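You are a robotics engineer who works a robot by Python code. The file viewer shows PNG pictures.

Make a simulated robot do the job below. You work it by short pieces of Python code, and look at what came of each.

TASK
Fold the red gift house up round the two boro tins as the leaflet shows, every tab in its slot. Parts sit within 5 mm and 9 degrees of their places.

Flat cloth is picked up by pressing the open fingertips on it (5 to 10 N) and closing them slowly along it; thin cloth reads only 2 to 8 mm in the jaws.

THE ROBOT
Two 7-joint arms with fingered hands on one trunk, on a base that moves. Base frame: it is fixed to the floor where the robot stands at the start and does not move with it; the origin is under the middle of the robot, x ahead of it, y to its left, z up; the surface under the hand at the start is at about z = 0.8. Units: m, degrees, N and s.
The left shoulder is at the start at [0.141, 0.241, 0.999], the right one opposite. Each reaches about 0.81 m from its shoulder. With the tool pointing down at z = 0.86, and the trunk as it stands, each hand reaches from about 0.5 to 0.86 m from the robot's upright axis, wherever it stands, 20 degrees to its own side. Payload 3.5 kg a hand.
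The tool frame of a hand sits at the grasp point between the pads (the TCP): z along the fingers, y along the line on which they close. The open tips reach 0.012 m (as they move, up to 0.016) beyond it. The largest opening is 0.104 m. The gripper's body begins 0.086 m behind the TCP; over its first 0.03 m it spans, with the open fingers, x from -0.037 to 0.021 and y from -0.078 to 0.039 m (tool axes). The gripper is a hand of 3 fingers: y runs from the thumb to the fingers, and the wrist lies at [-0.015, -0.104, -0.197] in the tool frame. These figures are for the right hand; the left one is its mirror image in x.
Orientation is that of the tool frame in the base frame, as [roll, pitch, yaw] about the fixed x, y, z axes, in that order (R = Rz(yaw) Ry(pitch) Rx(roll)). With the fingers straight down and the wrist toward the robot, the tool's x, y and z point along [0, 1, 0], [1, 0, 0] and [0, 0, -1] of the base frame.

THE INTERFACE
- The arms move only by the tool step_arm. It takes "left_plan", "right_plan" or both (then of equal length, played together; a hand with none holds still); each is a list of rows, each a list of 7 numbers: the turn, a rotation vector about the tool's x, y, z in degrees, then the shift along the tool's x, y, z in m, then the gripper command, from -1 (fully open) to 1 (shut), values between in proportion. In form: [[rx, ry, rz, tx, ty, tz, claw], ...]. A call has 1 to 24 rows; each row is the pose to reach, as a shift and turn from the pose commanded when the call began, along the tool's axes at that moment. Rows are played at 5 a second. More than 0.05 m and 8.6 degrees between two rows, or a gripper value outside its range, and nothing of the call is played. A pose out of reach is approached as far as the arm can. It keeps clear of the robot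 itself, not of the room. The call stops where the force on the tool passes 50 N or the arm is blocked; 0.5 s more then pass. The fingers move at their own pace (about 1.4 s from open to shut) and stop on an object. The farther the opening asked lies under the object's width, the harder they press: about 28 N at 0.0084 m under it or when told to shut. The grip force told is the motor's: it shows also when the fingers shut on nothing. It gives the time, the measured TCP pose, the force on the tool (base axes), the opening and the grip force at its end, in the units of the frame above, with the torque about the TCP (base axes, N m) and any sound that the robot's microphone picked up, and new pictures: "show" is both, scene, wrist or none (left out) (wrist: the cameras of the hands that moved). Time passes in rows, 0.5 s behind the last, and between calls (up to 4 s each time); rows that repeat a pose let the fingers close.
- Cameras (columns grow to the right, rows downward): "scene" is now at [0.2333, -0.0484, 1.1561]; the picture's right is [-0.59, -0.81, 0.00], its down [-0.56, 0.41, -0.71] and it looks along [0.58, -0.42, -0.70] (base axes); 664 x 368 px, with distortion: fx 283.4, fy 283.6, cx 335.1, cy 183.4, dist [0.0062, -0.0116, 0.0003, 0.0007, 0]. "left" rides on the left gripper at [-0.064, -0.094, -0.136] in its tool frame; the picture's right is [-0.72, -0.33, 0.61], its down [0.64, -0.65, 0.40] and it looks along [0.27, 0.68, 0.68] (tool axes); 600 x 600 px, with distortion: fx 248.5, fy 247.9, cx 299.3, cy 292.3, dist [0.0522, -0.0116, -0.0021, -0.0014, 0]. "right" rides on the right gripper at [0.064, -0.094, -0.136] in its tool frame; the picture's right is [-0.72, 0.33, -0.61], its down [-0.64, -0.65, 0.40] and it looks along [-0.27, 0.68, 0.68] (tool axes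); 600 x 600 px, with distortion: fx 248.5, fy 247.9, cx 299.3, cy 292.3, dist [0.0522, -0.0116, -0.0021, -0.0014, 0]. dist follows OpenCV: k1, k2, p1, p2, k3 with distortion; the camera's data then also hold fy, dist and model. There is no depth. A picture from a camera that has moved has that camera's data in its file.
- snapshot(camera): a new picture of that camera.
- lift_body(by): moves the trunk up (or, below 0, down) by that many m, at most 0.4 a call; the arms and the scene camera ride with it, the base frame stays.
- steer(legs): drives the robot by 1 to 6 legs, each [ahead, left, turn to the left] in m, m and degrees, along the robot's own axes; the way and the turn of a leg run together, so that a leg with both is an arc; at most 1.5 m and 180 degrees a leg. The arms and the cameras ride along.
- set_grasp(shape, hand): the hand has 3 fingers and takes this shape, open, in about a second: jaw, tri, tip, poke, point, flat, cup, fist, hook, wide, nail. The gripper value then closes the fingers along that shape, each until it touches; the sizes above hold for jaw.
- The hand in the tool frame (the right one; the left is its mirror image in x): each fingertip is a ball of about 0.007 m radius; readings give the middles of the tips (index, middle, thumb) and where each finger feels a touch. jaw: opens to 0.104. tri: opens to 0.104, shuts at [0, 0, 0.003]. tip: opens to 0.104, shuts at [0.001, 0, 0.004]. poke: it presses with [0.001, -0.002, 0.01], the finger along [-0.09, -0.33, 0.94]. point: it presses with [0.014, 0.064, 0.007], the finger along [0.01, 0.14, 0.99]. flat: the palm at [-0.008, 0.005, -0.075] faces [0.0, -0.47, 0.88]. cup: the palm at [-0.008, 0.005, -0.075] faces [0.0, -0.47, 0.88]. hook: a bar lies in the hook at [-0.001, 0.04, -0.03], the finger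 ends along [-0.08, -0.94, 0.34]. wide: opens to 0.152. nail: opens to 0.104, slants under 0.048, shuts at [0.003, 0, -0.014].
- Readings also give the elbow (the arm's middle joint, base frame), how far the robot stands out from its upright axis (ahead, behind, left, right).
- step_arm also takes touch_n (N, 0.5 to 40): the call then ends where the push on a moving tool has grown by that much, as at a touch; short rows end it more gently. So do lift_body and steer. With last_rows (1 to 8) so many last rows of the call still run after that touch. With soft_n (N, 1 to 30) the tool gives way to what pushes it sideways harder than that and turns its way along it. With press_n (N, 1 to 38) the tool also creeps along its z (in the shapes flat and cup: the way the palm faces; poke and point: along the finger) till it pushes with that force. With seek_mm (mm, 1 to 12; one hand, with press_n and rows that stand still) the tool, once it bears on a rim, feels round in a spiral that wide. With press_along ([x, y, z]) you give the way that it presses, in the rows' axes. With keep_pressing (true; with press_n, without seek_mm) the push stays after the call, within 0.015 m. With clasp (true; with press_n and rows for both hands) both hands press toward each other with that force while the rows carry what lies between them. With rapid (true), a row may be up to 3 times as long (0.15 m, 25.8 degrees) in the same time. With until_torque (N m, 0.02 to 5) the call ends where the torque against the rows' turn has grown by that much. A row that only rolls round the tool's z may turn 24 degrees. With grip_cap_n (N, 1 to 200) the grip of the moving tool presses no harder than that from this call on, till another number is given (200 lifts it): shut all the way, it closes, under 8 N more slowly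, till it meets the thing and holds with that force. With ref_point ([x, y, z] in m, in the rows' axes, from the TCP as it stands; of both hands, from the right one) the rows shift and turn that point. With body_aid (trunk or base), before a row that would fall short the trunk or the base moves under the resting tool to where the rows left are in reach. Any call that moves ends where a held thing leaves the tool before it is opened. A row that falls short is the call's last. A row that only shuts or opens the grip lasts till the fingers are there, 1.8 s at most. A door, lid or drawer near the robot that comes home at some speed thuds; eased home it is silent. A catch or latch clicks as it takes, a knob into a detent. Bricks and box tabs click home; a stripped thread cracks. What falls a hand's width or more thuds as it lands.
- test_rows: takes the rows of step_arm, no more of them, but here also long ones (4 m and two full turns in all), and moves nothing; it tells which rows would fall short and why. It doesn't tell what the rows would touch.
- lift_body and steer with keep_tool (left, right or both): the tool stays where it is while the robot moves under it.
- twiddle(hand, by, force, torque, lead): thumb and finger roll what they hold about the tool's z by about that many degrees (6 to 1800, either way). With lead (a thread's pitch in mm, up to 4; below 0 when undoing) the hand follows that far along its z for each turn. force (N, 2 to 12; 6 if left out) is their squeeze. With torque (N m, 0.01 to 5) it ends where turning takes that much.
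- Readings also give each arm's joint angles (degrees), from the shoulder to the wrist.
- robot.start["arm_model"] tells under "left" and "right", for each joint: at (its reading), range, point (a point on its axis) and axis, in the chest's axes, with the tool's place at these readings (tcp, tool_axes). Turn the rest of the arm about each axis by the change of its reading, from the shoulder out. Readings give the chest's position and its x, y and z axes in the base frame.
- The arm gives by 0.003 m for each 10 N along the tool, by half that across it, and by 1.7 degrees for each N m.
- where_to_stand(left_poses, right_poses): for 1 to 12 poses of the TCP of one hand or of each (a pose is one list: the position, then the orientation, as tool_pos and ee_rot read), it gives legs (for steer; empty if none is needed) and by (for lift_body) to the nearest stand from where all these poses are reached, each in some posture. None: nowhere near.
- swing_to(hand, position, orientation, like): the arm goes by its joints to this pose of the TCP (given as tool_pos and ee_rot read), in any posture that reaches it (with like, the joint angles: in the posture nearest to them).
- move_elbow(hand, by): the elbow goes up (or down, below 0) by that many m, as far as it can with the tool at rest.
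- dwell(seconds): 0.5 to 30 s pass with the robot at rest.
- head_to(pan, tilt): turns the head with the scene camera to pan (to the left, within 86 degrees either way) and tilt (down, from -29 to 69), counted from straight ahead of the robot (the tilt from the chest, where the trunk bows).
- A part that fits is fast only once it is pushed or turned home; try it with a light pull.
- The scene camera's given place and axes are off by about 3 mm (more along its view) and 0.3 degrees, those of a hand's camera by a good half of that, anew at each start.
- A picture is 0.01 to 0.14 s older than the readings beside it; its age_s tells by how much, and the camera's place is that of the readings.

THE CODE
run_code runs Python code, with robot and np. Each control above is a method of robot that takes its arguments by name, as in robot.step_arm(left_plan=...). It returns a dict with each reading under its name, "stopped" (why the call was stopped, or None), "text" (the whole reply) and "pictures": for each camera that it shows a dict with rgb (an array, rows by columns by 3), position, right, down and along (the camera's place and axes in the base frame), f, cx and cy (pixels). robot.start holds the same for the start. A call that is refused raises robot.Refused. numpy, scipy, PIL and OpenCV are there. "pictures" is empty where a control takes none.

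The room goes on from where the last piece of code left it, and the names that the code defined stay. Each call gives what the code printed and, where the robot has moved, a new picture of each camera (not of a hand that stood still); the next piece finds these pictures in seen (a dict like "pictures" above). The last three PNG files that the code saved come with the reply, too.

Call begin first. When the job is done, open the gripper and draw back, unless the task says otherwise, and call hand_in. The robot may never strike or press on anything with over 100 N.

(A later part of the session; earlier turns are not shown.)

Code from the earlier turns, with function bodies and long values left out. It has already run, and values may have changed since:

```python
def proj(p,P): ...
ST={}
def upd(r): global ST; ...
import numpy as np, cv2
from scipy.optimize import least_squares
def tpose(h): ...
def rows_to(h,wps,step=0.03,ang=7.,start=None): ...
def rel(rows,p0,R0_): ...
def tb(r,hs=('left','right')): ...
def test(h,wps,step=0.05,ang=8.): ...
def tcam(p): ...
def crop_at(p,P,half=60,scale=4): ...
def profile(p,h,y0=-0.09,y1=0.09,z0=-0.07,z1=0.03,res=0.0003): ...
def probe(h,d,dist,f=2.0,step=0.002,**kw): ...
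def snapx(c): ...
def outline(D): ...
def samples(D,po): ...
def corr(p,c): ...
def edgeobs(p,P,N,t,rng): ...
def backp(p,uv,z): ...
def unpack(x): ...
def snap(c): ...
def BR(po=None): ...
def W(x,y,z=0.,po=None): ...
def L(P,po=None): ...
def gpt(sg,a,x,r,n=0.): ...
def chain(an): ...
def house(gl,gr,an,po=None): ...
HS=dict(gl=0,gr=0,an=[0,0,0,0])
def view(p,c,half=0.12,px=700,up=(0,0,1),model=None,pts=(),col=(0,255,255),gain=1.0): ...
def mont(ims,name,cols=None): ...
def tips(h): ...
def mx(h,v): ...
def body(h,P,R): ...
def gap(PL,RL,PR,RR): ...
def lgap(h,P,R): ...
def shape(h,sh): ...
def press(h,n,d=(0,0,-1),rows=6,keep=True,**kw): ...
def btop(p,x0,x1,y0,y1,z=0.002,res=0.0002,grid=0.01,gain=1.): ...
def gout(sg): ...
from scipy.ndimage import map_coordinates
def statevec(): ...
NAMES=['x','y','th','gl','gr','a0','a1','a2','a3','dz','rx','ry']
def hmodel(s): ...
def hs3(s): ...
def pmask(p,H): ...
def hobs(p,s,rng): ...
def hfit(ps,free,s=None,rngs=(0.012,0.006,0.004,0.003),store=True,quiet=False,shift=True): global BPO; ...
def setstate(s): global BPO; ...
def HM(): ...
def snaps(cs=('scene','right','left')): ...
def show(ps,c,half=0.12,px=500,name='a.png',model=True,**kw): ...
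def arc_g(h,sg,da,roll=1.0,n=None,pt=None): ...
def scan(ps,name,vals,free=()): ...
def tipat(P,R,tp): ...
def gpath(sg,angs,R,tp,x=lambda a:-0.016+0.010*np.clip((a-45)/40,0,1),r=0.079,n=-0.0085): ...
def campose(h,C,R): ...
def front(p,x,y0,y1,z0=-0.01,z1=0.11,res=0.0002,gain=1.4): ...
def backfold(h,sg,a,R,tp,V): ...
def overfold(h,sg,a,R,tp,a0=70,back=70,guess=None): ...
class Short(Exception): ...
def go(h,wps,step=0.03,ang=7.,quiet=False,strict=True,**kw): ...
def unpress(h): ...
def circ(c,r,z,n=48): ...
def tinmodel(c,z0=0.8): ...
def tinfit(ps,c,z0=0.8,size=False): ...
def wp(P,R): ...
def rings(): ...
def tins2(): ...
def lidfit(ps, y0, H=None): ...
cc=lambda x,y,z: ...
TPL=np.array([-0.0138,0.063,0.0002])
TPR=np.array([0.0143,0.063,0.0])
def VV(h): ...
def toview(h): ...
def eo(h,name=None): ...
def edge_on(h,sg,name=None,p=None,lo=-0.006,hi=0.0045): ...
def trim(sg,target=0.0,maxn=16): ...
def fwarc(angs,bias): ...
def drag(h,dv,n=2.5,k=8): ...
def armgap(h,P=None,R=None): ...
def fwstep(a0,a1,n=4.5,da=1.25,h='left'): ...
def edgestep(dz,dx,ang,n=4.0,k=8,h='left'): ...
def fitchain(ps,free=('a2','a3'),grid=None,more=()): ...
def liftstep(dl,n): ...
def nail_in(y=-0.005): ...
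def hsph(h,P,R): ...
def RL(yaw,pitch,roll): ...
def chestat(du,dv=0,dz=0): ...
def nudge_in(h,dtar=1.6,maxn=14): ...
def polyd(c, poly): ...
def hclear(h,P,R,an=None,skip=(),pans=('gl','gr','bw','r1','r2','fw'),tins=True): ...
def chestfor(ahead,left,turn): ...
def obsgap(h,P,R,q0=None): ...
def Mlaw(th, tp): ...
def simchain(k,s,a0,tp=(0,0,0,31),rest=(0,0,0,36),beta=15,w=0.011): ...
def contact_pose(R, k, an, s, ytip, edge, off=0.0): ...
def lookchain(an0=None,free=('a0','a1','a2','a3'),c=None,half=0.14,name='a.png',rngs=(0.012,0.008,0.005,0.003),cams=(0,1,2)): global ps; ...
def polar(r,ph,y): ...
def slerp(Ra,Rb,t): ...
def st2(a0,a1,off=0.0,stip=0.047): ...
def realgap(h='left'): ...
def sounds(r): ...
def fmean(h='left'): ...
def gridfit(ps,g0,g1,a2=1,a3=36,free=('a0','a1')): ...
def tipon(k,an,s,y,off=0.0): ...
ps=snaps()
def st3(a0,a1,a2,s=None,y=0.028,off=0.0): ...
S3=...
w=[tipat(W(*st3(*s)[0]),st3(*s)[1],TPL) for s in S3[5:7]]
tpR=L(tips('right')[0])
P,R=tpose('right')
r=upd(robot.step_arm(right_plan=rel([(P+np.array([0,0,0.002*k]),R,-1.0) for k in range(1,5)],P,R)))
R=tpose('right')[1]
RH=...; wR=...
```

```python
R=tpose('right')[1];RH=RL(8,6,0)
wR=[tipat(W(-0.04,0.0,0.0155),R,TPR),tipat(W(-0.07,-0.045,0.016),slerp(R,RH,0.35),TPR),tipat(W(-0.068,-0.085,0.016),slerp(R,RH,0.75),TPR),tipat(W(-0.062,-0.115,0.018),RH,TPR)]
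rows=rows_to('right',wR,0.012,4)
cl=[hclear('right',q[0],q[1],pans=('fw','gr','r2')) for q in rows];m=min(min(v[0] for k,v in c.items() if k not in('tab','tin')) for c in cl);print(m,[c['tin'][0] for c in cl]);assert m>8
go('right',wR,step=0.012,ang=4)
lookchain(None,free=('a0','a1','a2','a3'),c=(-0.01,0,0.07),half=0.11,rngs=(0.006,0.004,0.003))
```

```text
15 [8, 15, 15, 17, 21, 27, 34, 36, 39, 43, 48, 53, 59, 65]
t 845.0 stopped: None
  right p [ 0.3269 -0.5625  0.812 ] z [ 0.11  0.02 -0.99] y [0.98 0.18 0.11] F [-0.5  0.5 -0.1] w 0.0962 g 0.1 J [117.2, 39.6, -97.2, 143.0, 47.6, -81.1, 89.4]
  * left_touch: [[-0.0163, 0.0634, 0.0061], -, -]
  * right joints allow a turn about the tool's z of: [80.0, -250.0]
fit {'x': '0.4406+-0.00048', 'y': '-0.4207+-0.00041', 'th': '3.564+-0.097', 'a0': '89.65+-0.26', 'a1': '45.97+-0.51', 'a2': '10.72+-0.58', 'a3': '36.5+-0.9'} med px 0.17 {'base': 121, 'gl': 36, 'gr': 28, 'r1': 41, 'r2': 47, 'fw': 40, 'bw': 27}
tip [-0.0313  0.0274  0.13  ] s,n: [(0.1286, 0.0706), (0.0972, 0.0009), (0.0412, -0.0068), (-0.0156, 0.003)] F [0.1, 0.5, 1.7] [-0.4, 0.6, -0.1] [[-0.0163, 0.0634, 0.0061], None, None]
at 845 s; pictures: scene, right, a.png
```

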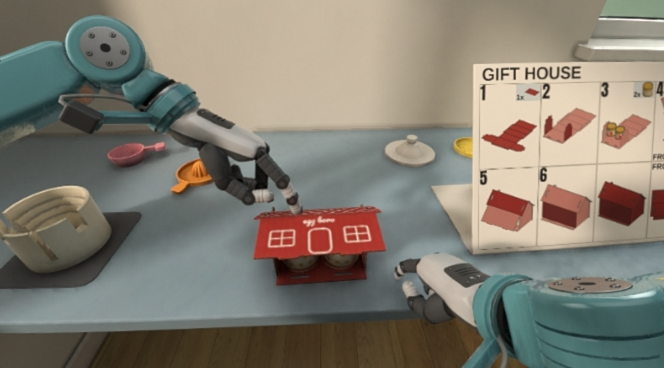

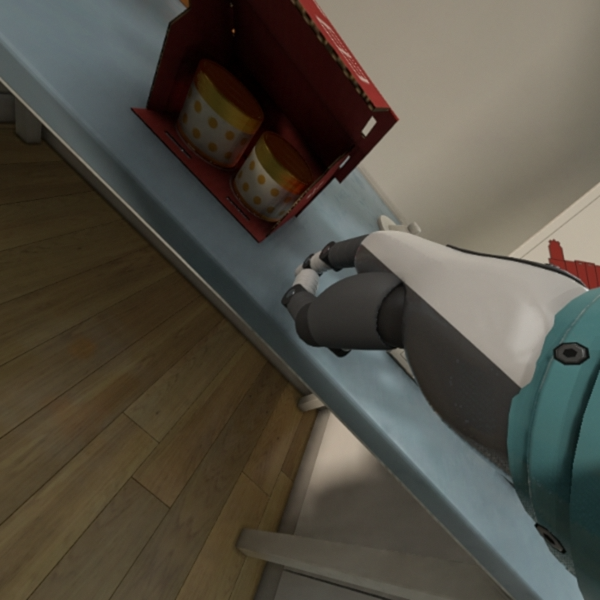

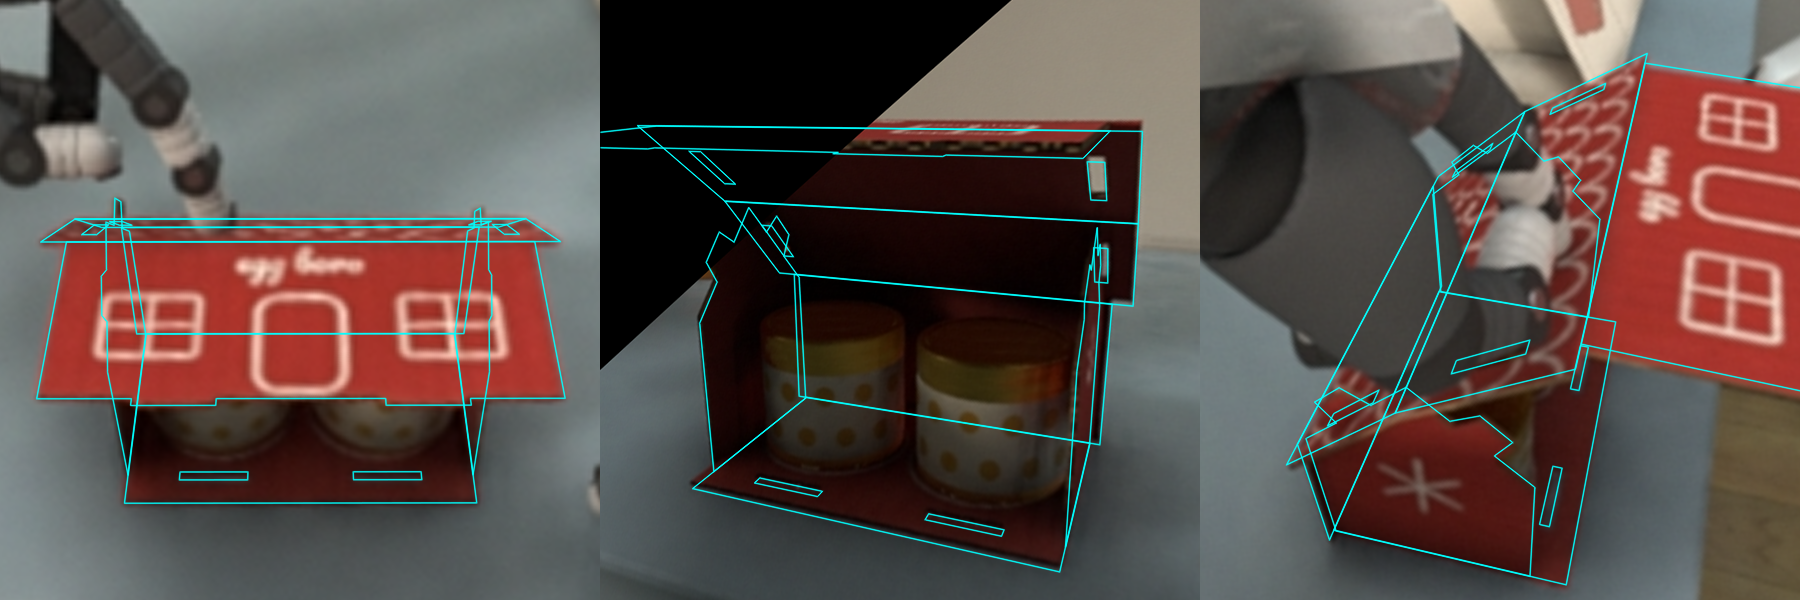

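```python
p=ps[1]
import copy
# refit the box for this camera alone so that the overlay is local
sv=statevec();hfit([p],['x','y','th','dz'],rngs=(0.005,0.003),shift=False)
mod=HM();a=np.linspace(0,2*np.pi,48)
for i,y0 in enumerate((0.0326,-0.0326)):
    mod['t%d'%i]=np.array([W(0.029*np.cos(t),y0+0.029*np.sin(t),0.053+HS['tilt'][0]) for t in a])
    mod['b%d'%i]=np.array([W(0.0272*np.cos(t),y0+0.0272*np.sin(t),0.002+HS['tilt'][0]) for t in a])
mod={k:v for k,v in mod.items() if k[0] in 'tb' and k!='bw'}
mont([view(p,W(0,0,0.03),half=0.085,px=800,gain=3.0),view(p,W(0,0,0.03),half=0.085,px=800,gain=3.0,model=mod)],'a.png')
setstate(sv)
```

```text
fit {'x': '0.4406+-0.00026', 'y': '-0.4206+-0.00016', 'th': '3.825+-0.21', 'dz': '0.002169+-0.00023'} med px 0.24 {'base': 46, 'gl': 11, 'gr': 15, 'bw': 12, 'r1': 8}
at 845 s; pictures: a.png
```

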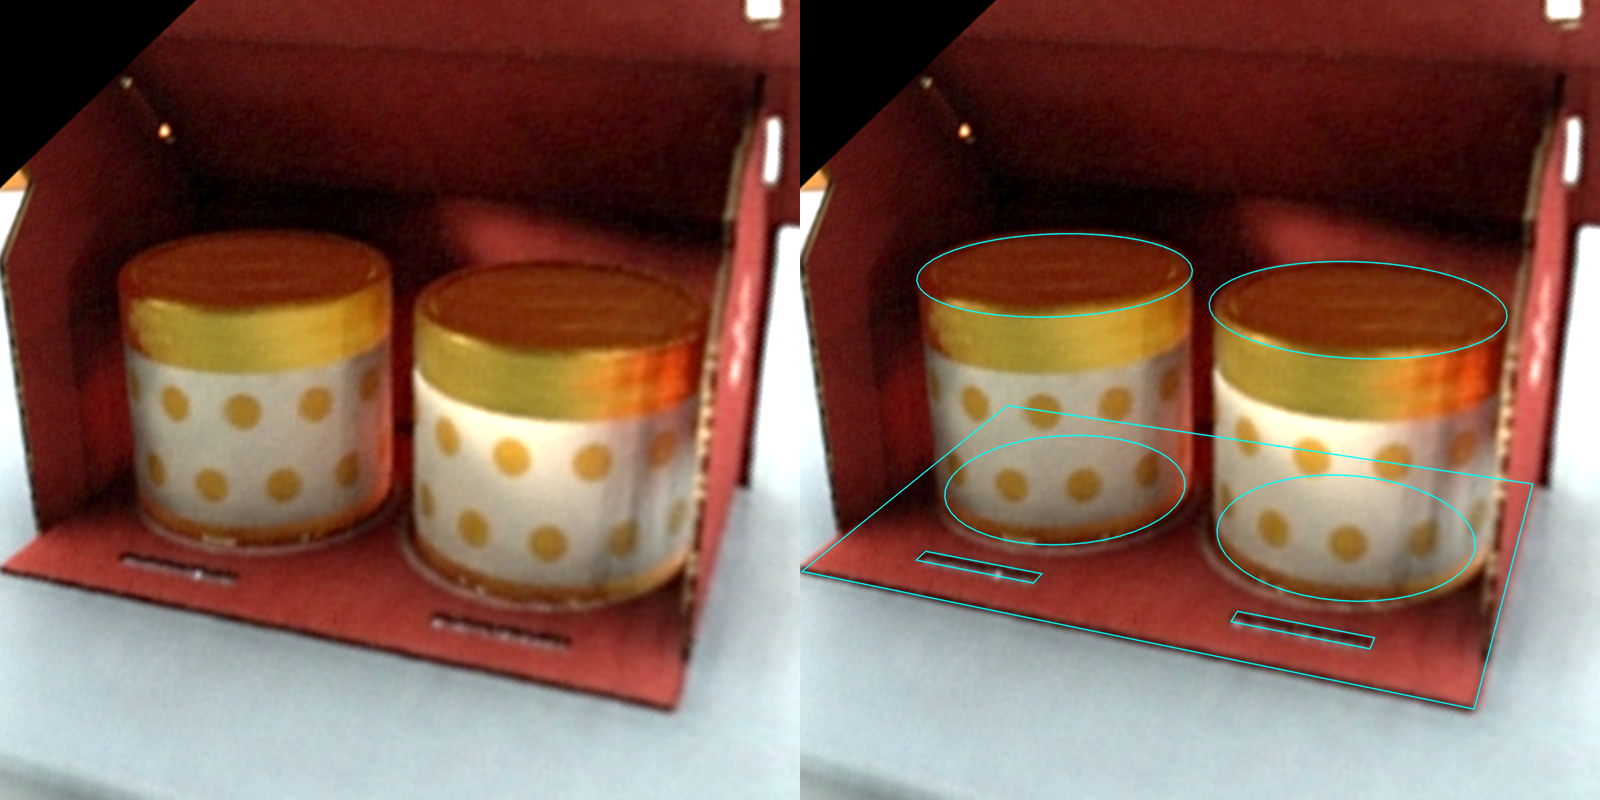

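```python
w=[tipat(W(*st3(*s)[0]),st3(*s)[1],TPL) for s in [(90,45,20),(90,45,30),(90,45,40),(90,45,50),(90,45,57)]]
r=go('left',w,step=0.003,ang=3);print(fmean())
ps=snaps();HS['an']=[90,45,56,38];scan(ps,'a2',list(range(44,64,2)))
lookchain(None,free=('a0','a1','a2','a3'),c=(-0.01,0,0.06),half=0.11,rngs=(0.006,0.004,0.003))
```

```text
t 848.3 stopped: None
  left p [ 0.3959 -0.3316  0.8967] z [ 0.07 -0.07 -1.  ] y [ 0.25 -0.97  0.08] F [ 0.6 -1.1  2.6] w 0.0962 g 0.1 J [122.3, 63.4, -86.6, 122.1, 105.4, -57.5, -8.4]
  * left_touch: [[-0.0124, 0.0633, 0.0056], -, -]
  * left joints allow a turn about the tool's z of: [170.0, -160.0]
(array([0. , 0.1, 1.5]), [])
scan a2 56 {44: 201, 46: 212, 48: 219, 50: 217, 52: 238, 54: 255, 56: 258, 58: 227, 60: 223, 62: 213}
fit {'x': '0.4403+-0.0004', 'y': '-0.4206+-0.00041', 'th': '3.575+-0.096', 'a0': '86.68+-0.43', 'a1': '51.65+-0.82', 'a2': '50.47+-0.88', 'a3': '38.19+-0.76'} med px 0.18 {'bw': 47, 'r1': 31, 'r2': 32, 'fw': 72, 'base': 69, 'gl': 17, 'gr': 15}
tip [-0.041   0.0275  0.1011] s,n: [(0.0953, 0.0851), (0.0876, 0.0264), (0.0408, -0.0079), (-0.0164, 0.0028)] F [0.0, 0.1, 1.5] [-0.6, 0.1, 0.4] [[-0.0129, 0.0622, 0.0051], None, None]
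at 849 s; pictures: scene, left, a.png
```

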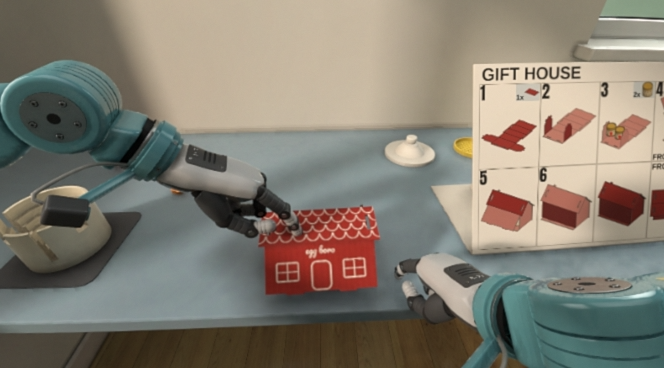

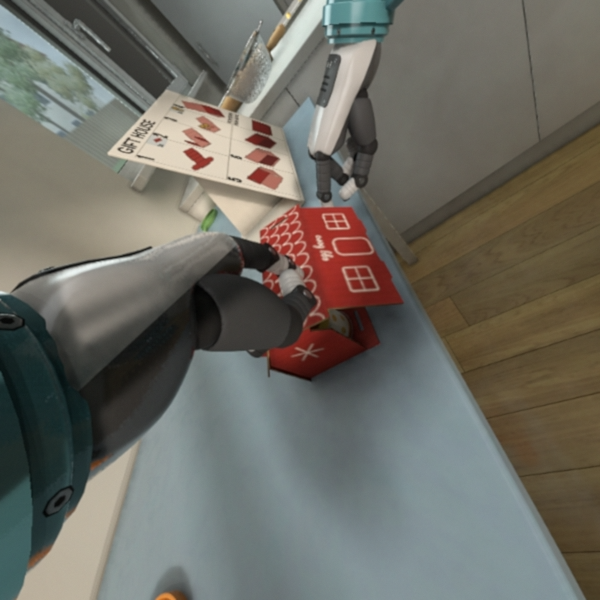

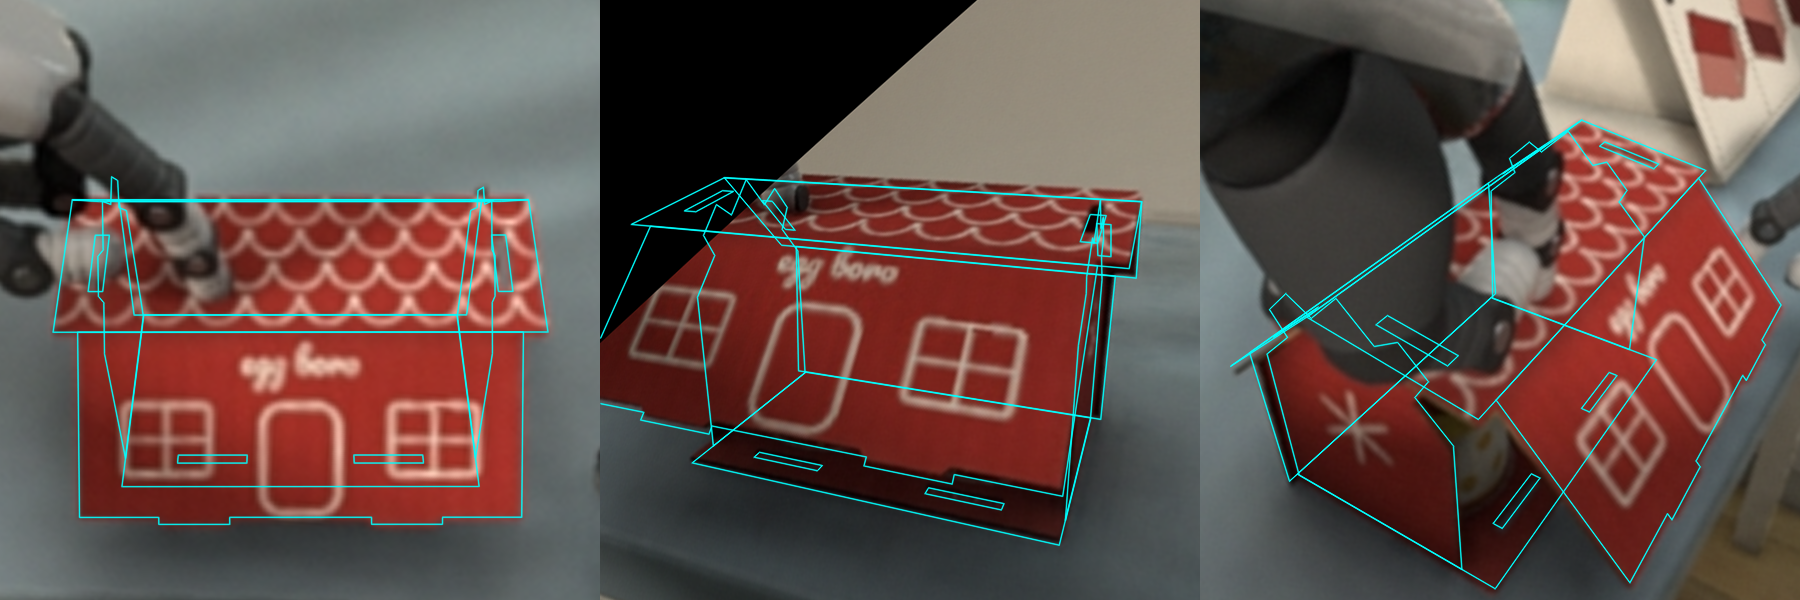

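```python
for a2 in(64,71,78):
    tp,R,an=st3(90,45,a2);r=go('left',[tipat(W(*tp),R,TPL)],step=0.002,ang=2,quiet=True)
    F,s=fmean();print(a2,np.round(L(tips('left')[0]),4),F,sounds(r),s)
    if np.linalg.norm(F)>6: break
ps=snaps();HS['an']=[88,48,a2-2,38];scan(ps,'a2',list(range(a2-12,a2+4,2)))
lookchain(None,free=('a0','a1','a2','a3'),c=(-0.01,0,0.06),half=0.10,rngs=(0.005,0.004,0.003))
```

```text
64 [-0.0393  0.0292  0.0949] [ 0.4 -1.   2.5] [] []
71 [-0.0382  0.0306  0.0917] [-0.1  1.   2.3] [] []
78 [-0.037   0.0277  0.0869] [-0.2  0.   1.1] [] []
scan a2 74 {66: 197, 68: 213, 70: 217, 72: 252, 74: 261, 76: 233, 78: 193, 80: 180}
fit {'x': '0.4417+-0.00052', 'y': '-0.4216+-0.00032', 'th': '3.44+-0.12', 'a0': '85.16+-0.48', 'a1': '53.88+-0.74', 'a2': '68.68+-0.75', 'a3': '38.77+-0.58'} med px 0.20 {'bw': 38, 'r1': 28, 'r2': 37, 'fw': 101, 'base': 56, 'gr': 15, 'gl': 15}
tip [-0.0385  0.0287  0.0869] s,n: [(0.0791, 0.084), (0.0781, 0.0354), (0.0412, -0.0082), (-0.0162, 0.0026)] F [-0.2, 0.0, 1.1] [-1.1, -0.3, -0.2] [[-0.0109, 0.0677, 0.0052], None, None]
at 853 s; pictures: scene, left, a.png
```

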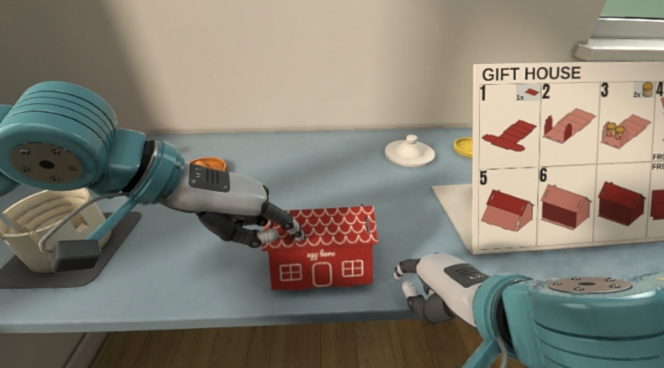

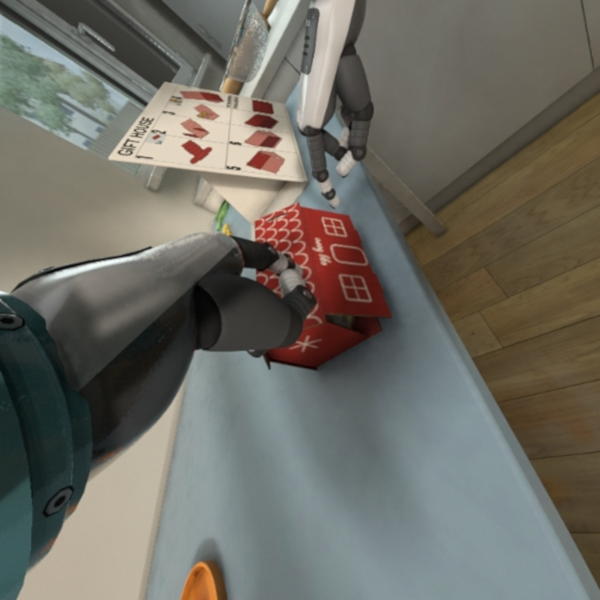

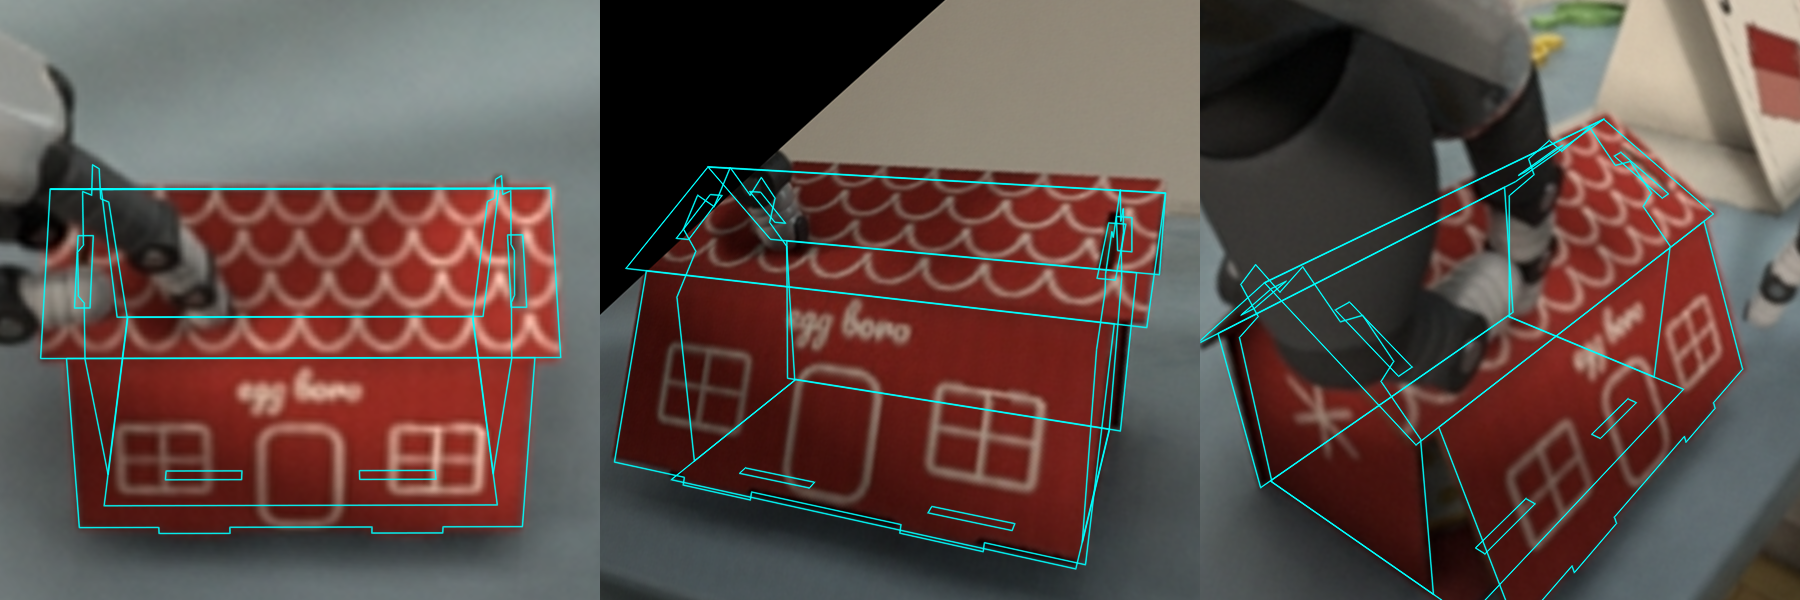

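```python
for a2 in(83,87,90):
    tp,R,an=st3(90,45,a2,s=0.039);r=go('left',[tipat(W(*tp),R,TPL)],step=0.0015,ang=2,quiet=True)
    F,s=fmean();print(a2,np.round(L(tips('left')[0]),4),F,sounds(r),s,ST.get('left_touch'))
    if np.linalg.norm(F)>6: break
ps=snaps();HS['an']=[88,48,a2-4,39];scan(ps,'a2',list(range(a2-14,a2+4,2)))
lookchain(None,free=('a0','a1','a2','a3'),c=(-0.01,0,0.05),half=0.10,rngs=(0.005,0.004,0.003))
o,e,n=chain(HS['an'])[3];print('fw hinge',o,'tab end',o+e*0.0625)
```

```text
83 [-0.0352  0.0301  0.0844] [-2.  -0.2  1.8] [] [] [[-0.0101, 0.0672, 0.0052], None, None]
87 [-0.0344  0.0266  0.0806] [-1.7  0.4  2.5] [] [] [[-0.0107, 0.0681, 0.006], None, None]
90 [-0.034   0.0275  0.0804] [-0.1 -0.3  1.5] [] [] [[-0.0109, 0.0691, 0.005], None, None]
scan a2 84 {76: 201, 78: 206, 80: 227, 82: 288, 84: 308, 86: 263, 88: 225, 90: 223, 92: 214}
fit {'x': '0.4399+-0.00058', 'y': '-0.4215+-0.00038', 'th': '2.319+-0.11', 'a0': '82.89+-0.51', 'a1': '56.49+-0.78', 'a2': '80.66+-0.85', 'a3': '36.73+-0.63'} med px 0.27 {'base': 100, 'gr': 14, 'bw': 37, 'r1': 35, 'r2': 46, 'fw': 116, 'gl': 15}
tip [-0.0327  0.0266  0.0804] s,n: [(0.07, 0.0805), (0.0717, 0.0375), (0.0396, -0.0099), (-0.0186, 0.0015)] F [-0.1, -0.3, 1.5] [-0.1, -0.3, 0.2] [[-0.0109, 0.0691, 0.005], None, None]
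fw hinge [-0.0385  0.      0.0626] tab end [-0.0528  0.      0.0018]
at 858 s; pictures: scene, left, a.png
```

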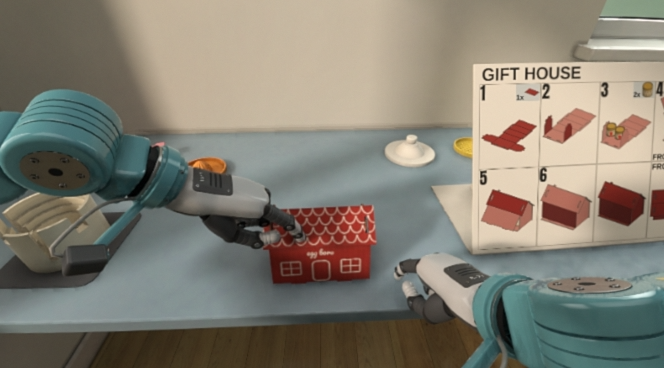

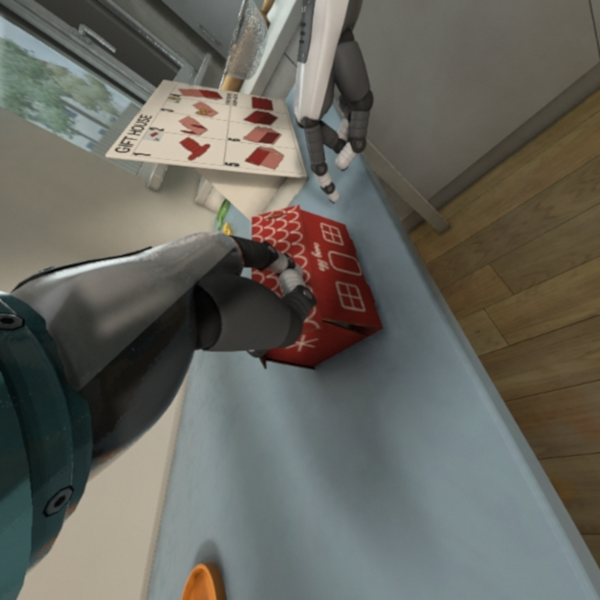

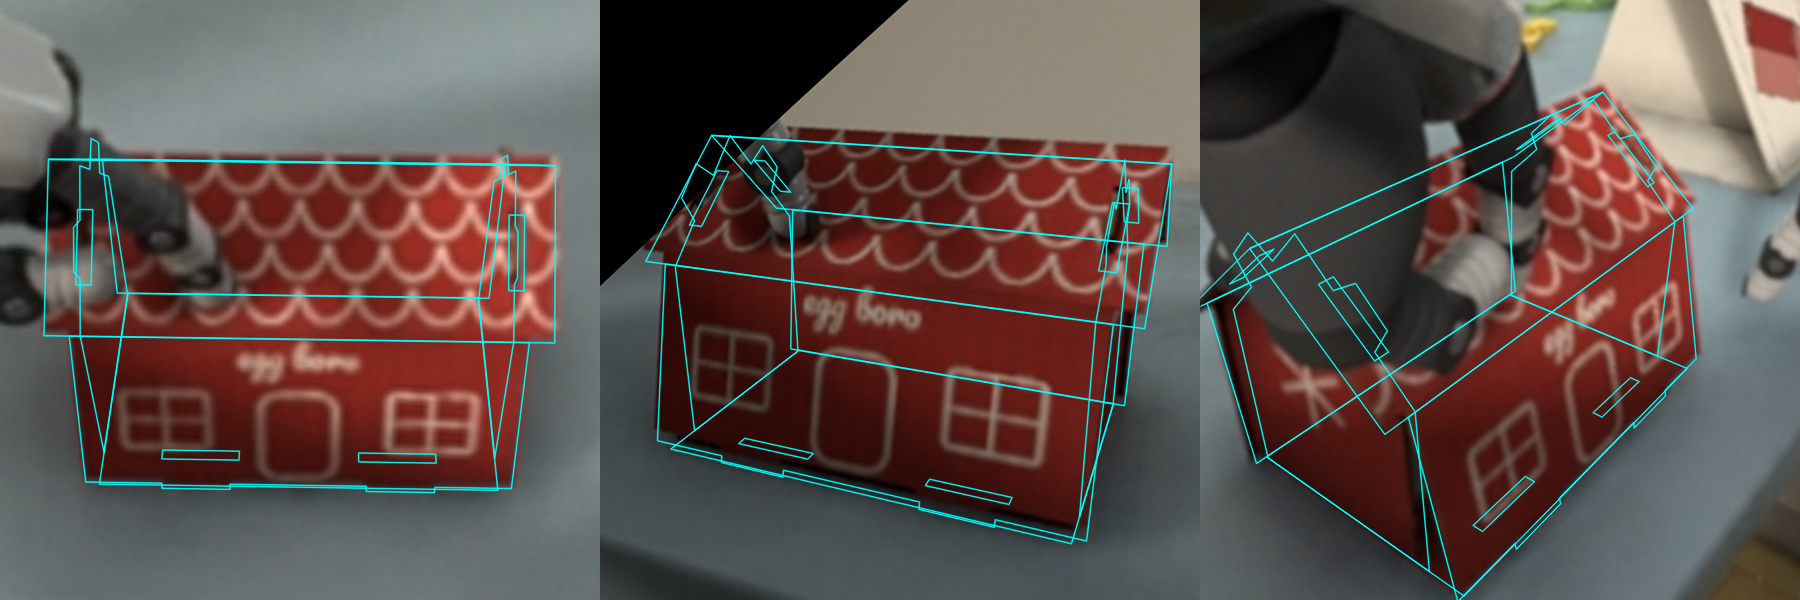

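```python
mont([view(ps[1],W(-0.02,-0.01,0.05),half=0.095,px=900,gain=2.2),view(ps[2],W(-0.0,0.06,0.04),half=0.075,px=900,gain=1.5)],'a.png')
mont([view(ps[0],W(-0.02,0,0.05),half=0.10,px=800,gain=1.2)],'b.png')
sv=statevec();HS['an']=[87,48,86,38]
hfit(ps,['x','y','th','a0','a1','a2','a3','ry','rx'],rngs=(0.004,0.003,0.002));show(ps,W(-0.01,0,0.05),half=0.10,px=600,name='c.png');s2=statevec();setstate(sv)
```

```text
fit {'x': '0.4416+-0.00058', 'y': '-0.4214+-0.00032', 'th': '2.528+-0.17', 'a0': '81.6+-0.57', 'a1': '56.06+-1', 'a2': '78.67+-1', 'a3': '38.44+-0.79', 'ry': '-1.371+-0.56', 'rx': '0.02965+-0.2'} med px 0.20 {'base': 75, 'gr': 16, 'bw': 37, 'r1': 36, 'r2': 46, 'fw': 106, 'gl': 15}
at 858 s; pictures: a.png, b.png, c.png
```

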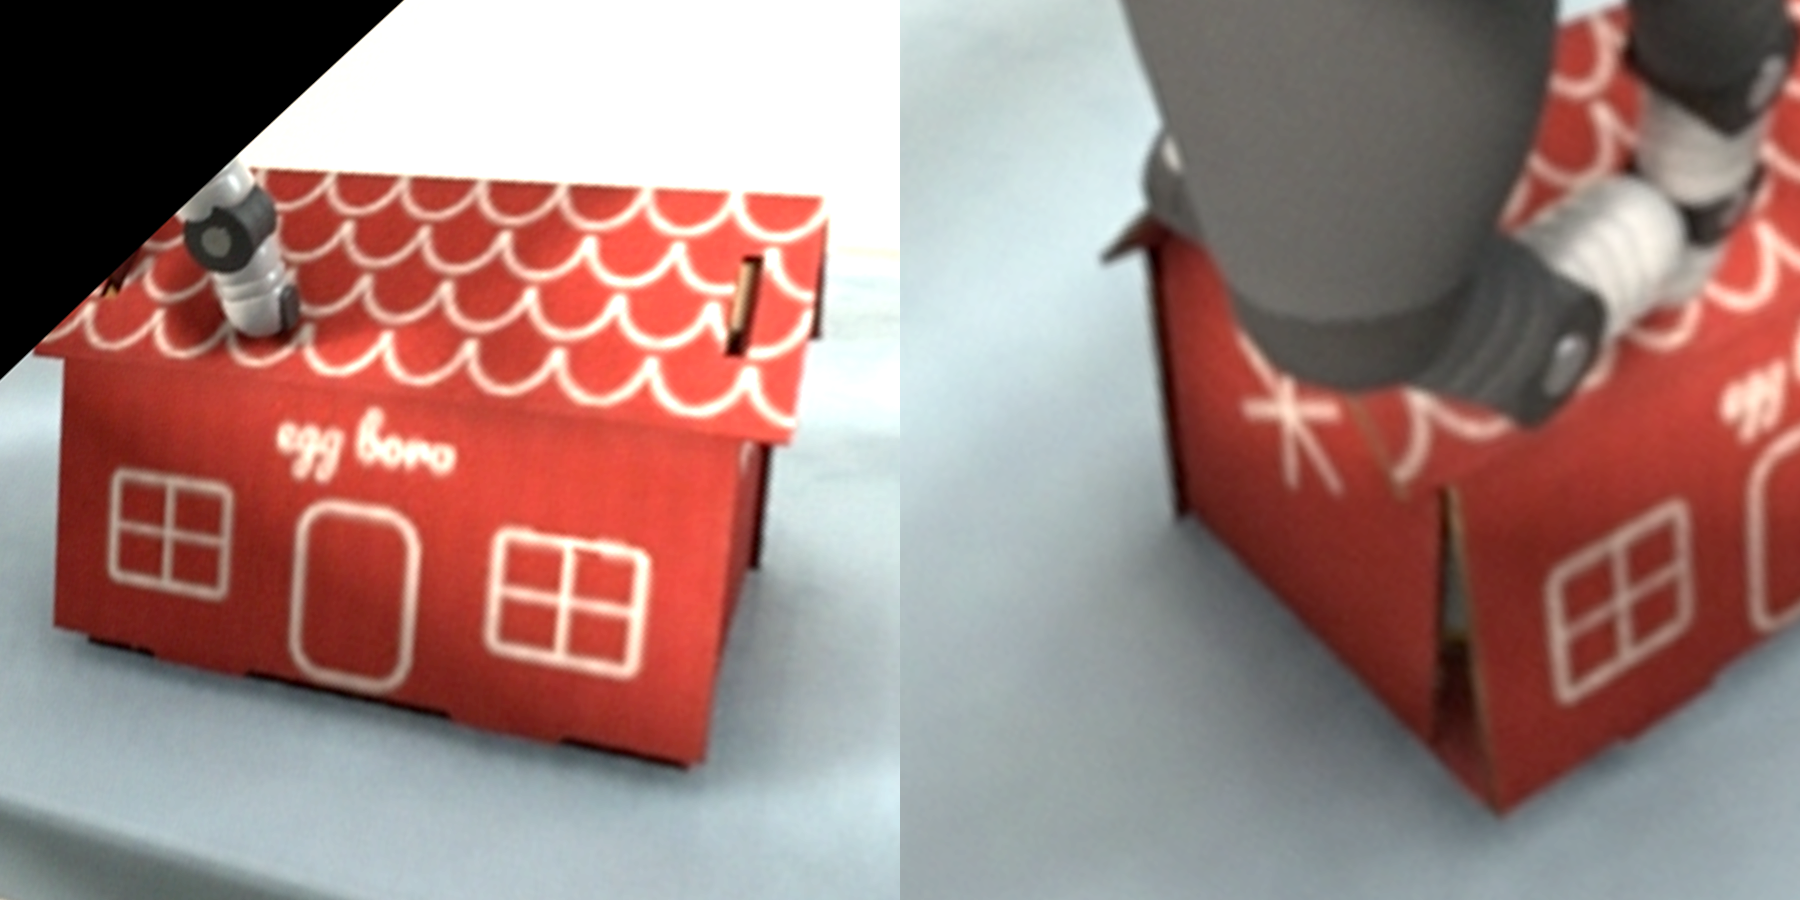

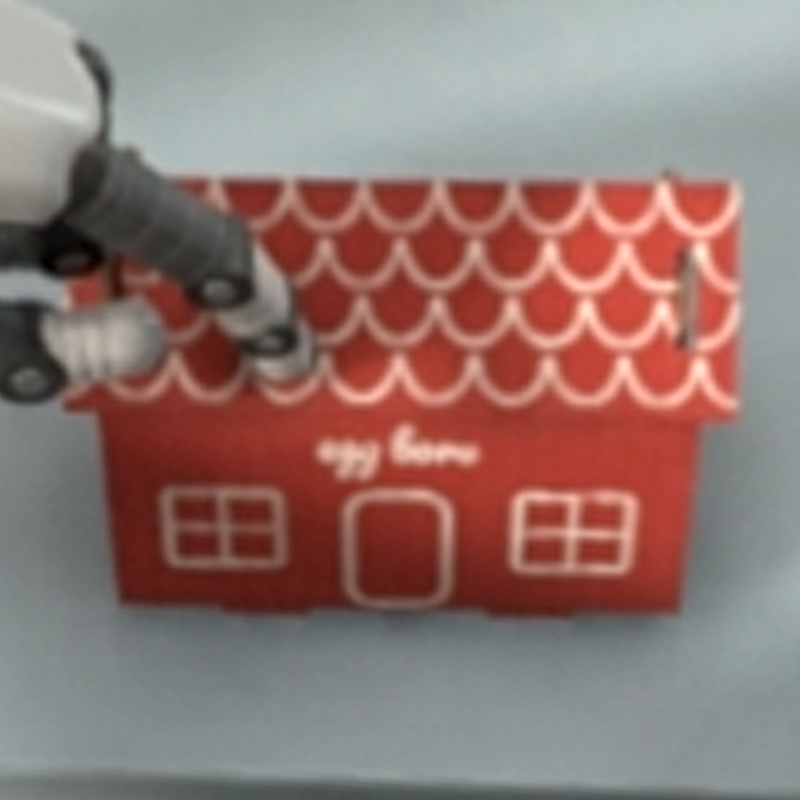

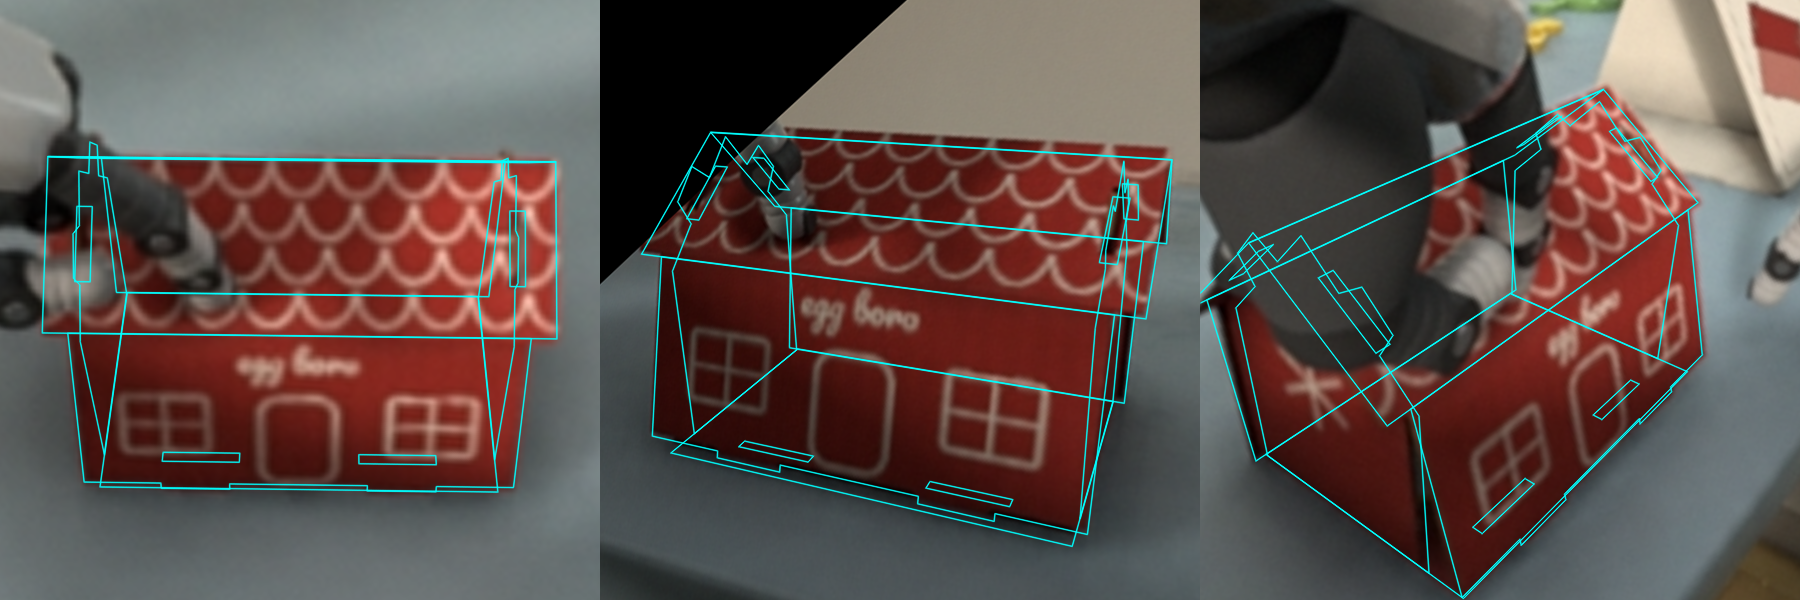

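```python
def slabs(s):
    m=hmodel(s);out={}
    for k in('base','gl','gr','bw','r1','r2','fw'):
        poly=np.array(m[k]);n=np.zeros(3)
        for i in range(len(poly)): n+=np.cross(poly[i]-poly[0],poly[(i+1)%len(poly)]-poly[0])
        n/=np.linalg.norm(n);out[k]=(poly+n*0.0009,poly-n*0.0009)
    return out
def sil_samples(p,s,SS=4):
    sl=slabs(s);H,Wd=p['rgb'].shape[:2];mask=np.zeros((H*SS,Wd*SS),np.uint8)
    def dens(poly): return np.concatenate([np.linspace(poly[i],poly[(i+1)%len(poly)],6,endpoint=False) for i in range(len(poly))])
    def fill(poly): cv2.fillPoly(mask,[np.round(((proj(p,dens(poly))+0.5)*SS-0.5)*8).astype(np.int32)],1,shift=3)
    for k,(a,b) in sl.items():
        fill(a);fill(b)
        for i in range(len(a)): j=(i+1)%len(a);fill(np.array([a[i],a[j],b[j],b[i]]))
    at=lambda uv: mask[int(np.clip((uv[1]+.5)*SS,0,H*SS-1)),int(np.clip((uv[0]+.5)*SS,0,Wd*SS-1))]
    out=[]
    for k,fs in sl.items():
        for f,poly in enumerate(fs):
            for i in range(len(poly)):
                a,b=poly[i],poly[(i+1)%len(poly)];ln=np.linalg.norm(b-a)
                if ln<0.008: continue
                ts=np.arange(0.003,ln-0.0025,0.003)/ln;Q=a+np.outer(ts,b-a);uv=proj(p,Q);uv2=proj(p,Q+(b-a)*0.01)
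                for t,u,u2 in zip(ts,uv,uv2):
                    if not(6<u[0]<Wd-7 and 6<u[1]<H-7): continue
                    d=u2-u;d/=np.linalg.norm(d)+1e-12;nn=np.array([-d[1],d[0]])
                    for sg in(1,-1):
                        if not at(u+sg*nn*0.45) and not at(u+sg*nn*2) and at(u-sg*nn*1.0): out.append((k,f,i,t,u,sg*nn))
    return out
def sil_obs(p,s,rng):
    im=p['rgb'].astype(float);red=(im[...,0]-im[...,1])/(im[...,0]+im[...,1]+30);lum=im.mean(2);g=im[...,1]
    ds=np.arange(-rng-2,rng+2.01,0.25);out=[]
    for k,f,i,t,u,nn in sil_samples(p,s):
        q=u+np.outer(ds,nn);c=[q[:,1],q[:,0]];r_=map_coordinates(red,c,order=1);g_=map_coordinates(g,c,order=1)
        gr=np.gradient(g_);best=None
        for j in range(8,len(ds)-8):
            if gr[j]>=gr[j-1] and gr[j]>=gr[j+1] and gr[j]>1.2 and r_[j-8]>0.17 and r_[j+8]<0.09 and g_[j+8]>g_[j-8]+15:
                if best is None or gr[j]>gr[best]: best=j
        if best is not None:
            j=best;w=np.clip(gr[j-4:j+5]-0.5*gr[j],0,None);out.append((k,f,i,t,u+nn*(w@ds[j-4:j+5])/w.sum(),nn))
    return out
def sfit(ps,free,rngs=(5,3,2),sig=0.001,store=True,prior={}):
    s=statevec();idx=[NAMES.index(k) for k in free];sh=np.zeros((len(ps),3))
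    sc=np.array([{'x':.001,'y':.001,'dz':.001}.get(k,1.) for k in free])
    for rng in rngs:
        pp=[dict(p,position=np.array(p['position'])+d) for p,d in zip(ps,sh)];obs=[sil_obs(p,s,rng) for p in pp]
        def fun(x):
            s2=s.copy();s2[idx]=x[:len(idx)]*sc;sl=slabs(s2);res=[];S=x[len(idx):].reshape(-1,3)
            for p,ob,d in zip(ps,obs,S):
                if not ob: continue
                Q=np.array([sl[k][f][i]*(1-t)+sl[k][f][(i+1)%len(sl[k][f])]*t for k,f,i,t,u,nn in ob])
                uv=proj(dict(p,position=np.array(p['position'])+d*0.001),Q);res.append(((uv-np.array([o[4] for o in ob]))*np.array([o[5] for o in ob])).sum(1)/0.4)
            res.append(S.ravel()*0.001/sig)
            res.append(np.array([(s2[NAMES.index(k)]-v)/w for k,(v,w) in prior.items()]))
            return np.concatenate(res)
        o=least_squares(fun,np.r_[s[idx]/sc,sh.ravel()*1000],loss='soft_l1',diff_step=None,max_nfev=25)
        s[idx]=o.x[:len(idx)]*sc;sh=o.x[len(idx):].reshape(-1,3)*0.001
    sd=np.sqrt(np.diag(np.linalg.pinv(o.jac.T@o.jac)))[:len(idx)]*sc
    from collections import Counter
    print('sfit',{k:'%.4g+-%.2g'%(s[i],e) for k,i,e in zip(free,idx,sd)},'med px %.2f'%(0.4*np.median(np.abs(o.fun))),dict(Counter(x[0] for ob in obs for x in ob)),np.round(sh*1000,1).tolist())
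    if store: setstate(s)
    c=chain(list(s[5:9]));print('ridge',np.round(c[2][0][[0,2]],4),'fw hinge',np.round(c[3][0][[0,2]],4),'tab end',np.round((c[3][0]+c[3][1]*0.0625)[[0,2]],4),'r2 dir %.1f'%s[5:8].sum())
    return [dict(p,position=np.array(p['position'])+d) for p,d in zip(ps,sh)]
print(NAMES)
HS['an']=[88,47,86,37];HS['gl']=89.7;HS['gr']=90.2;HS['tilt']=[0,0,0]
pp=sfit(ps,['x','y','th','a0','a1','a2','a3'])
show(pp,W(-0.01,0,0.05),half=0.10,px=600,name='c.png')
```

```text
['x', 'y', 'th', 'gl', 'gr', 'a0', 'a1', 'a2', 'a3', 'dz', 'rx', 'ry']
sfit {'x': '0.4453+-0.0007', 'y': '-0.4214+-0.00068', 'th': '2.482+-0.049', 'a0': '89.47+-0.48', 'a1': '46.17+-0.78', 'a2': '84.1+-0.37', 'a3': '36.97+-0.23'} med px 0.15 {'base': 56, 'gr': 21, 'r1': 114, 'r2': 102, 'fw': 191, 'bw': 39, 'gl': 24} [[-0.1, -0.2, 1.9], [-0.2, -0.5, -0.8], [0.3, 0.8, 1.3]]
ridge [-0.0006  0.1015] fw hinge [-0.0433  0.066 ] tab end [-0.0577  0.0052] r2 dir 219.7
at 858 s; pictures: c.png
```

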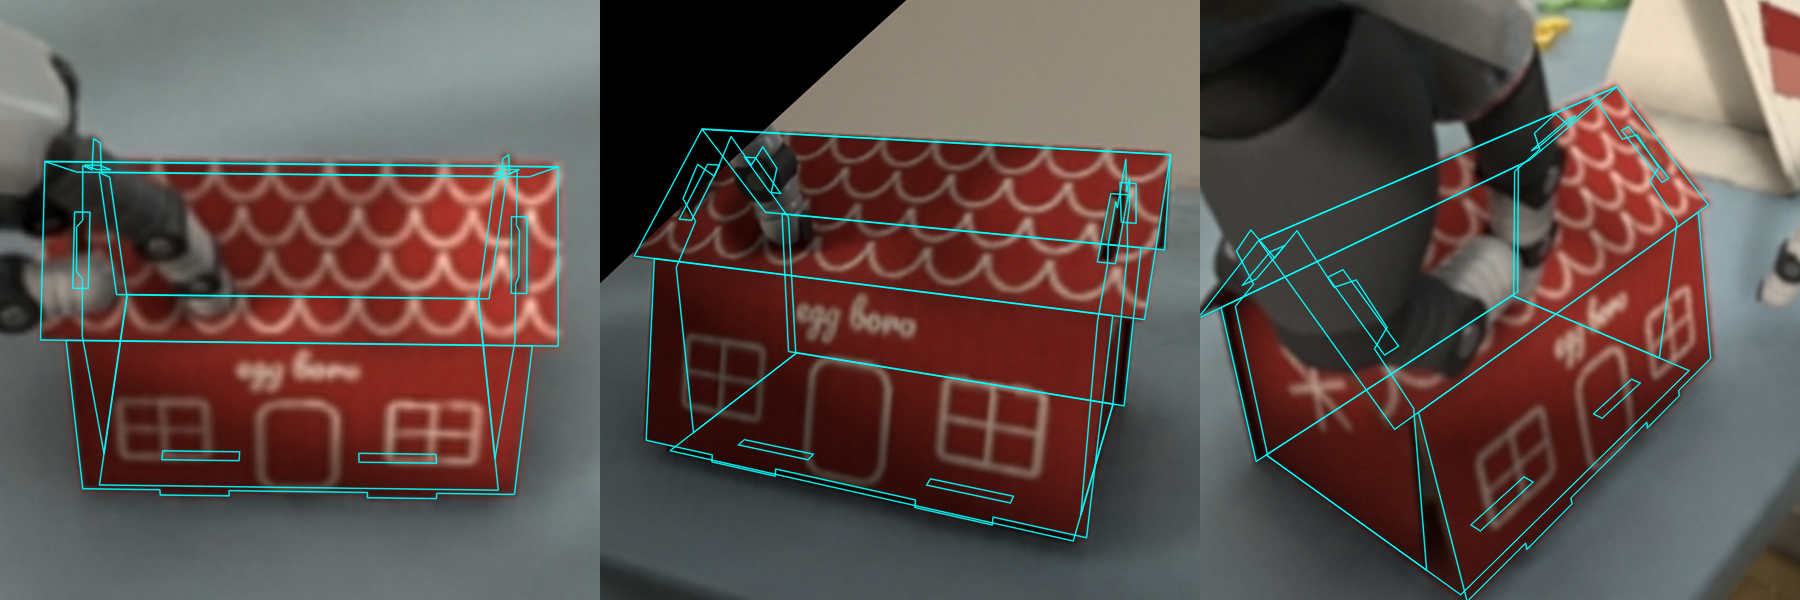

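```python
d=BR()@np.array([0.22,0,-0.975])
P,R=tpose('left');r=go('left',[(P+d*0.003,R)],step=0.001,quiet=True);print(sounds(r),fmean())
r=press('left',5,d=d,rows=8);print(sounds(r),fmean())
ps=snaps();HS['an']=[89.5,46,88,36]
pp=sfit(ps,['x','y','th','a0','a1','a2','a3']);print(L(tips('left')[0]))
show(pp,W(-0.01,0,0.05),half=0.10,px=600,name='c.png')
mont([view(ps[1],W(-0.02,-0.01,0.05),half=0.095,px=900,gain=2.2),view(ps[2],W(-0.0,0.06,0.04),half=0.075,px=900,gain=1.5)],'a.png')
```

```text
[] (array([-0.8, -0.8,  1.6]), [])
t 860.9 stopped: None
  left p [ 0.4042 -0.3314  0.8716] z [ 0.22 -0.03 -0.97] y [ 0.28 -0.96  0.09] F [-1.4  0.2  1.9] w 0.0001 g 0.1 J [120.2, 65.0, -88.8, 129.8, 87.8, -53.0, 0.6]
  * left_touch: [[-0.0112, 0.0693, 0.0035], -, -]
  * left joints allow a turn about the tool's z of: [190.0, -140.0]
[] (array([-1.7,  0.9,  4. ]), [])
sfit {'x': '0.4472+-0.00061', 'y': '-0.4224+-0.00082', 'th': '2.293+-0.045', 'a0': '89.14+-0.25', 'a1': '46.77+-0.43', 'a2': '88.92+-0.26', 'a3': '33.62+-0.21'} med px 0.16 {'base': 82, 'gr': 20, 'r1': 120, 'r2': 91, 'fw': 199, 'bw': 37, 'gl': 24} [[0.1, -0.4, 1.8], [-0.2, -0.6, -0.9], [0.1, 2.1, 3.1]]
ridge [-0.0004  0.1013] fw hinge [-0.0398  0.0622] tab end [-0.0523  0.001 ] r2 dir 224.8
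[-0.037   0.0276  0.0751]
at 861 s; pictures: scene, left, c.png, a.png
```

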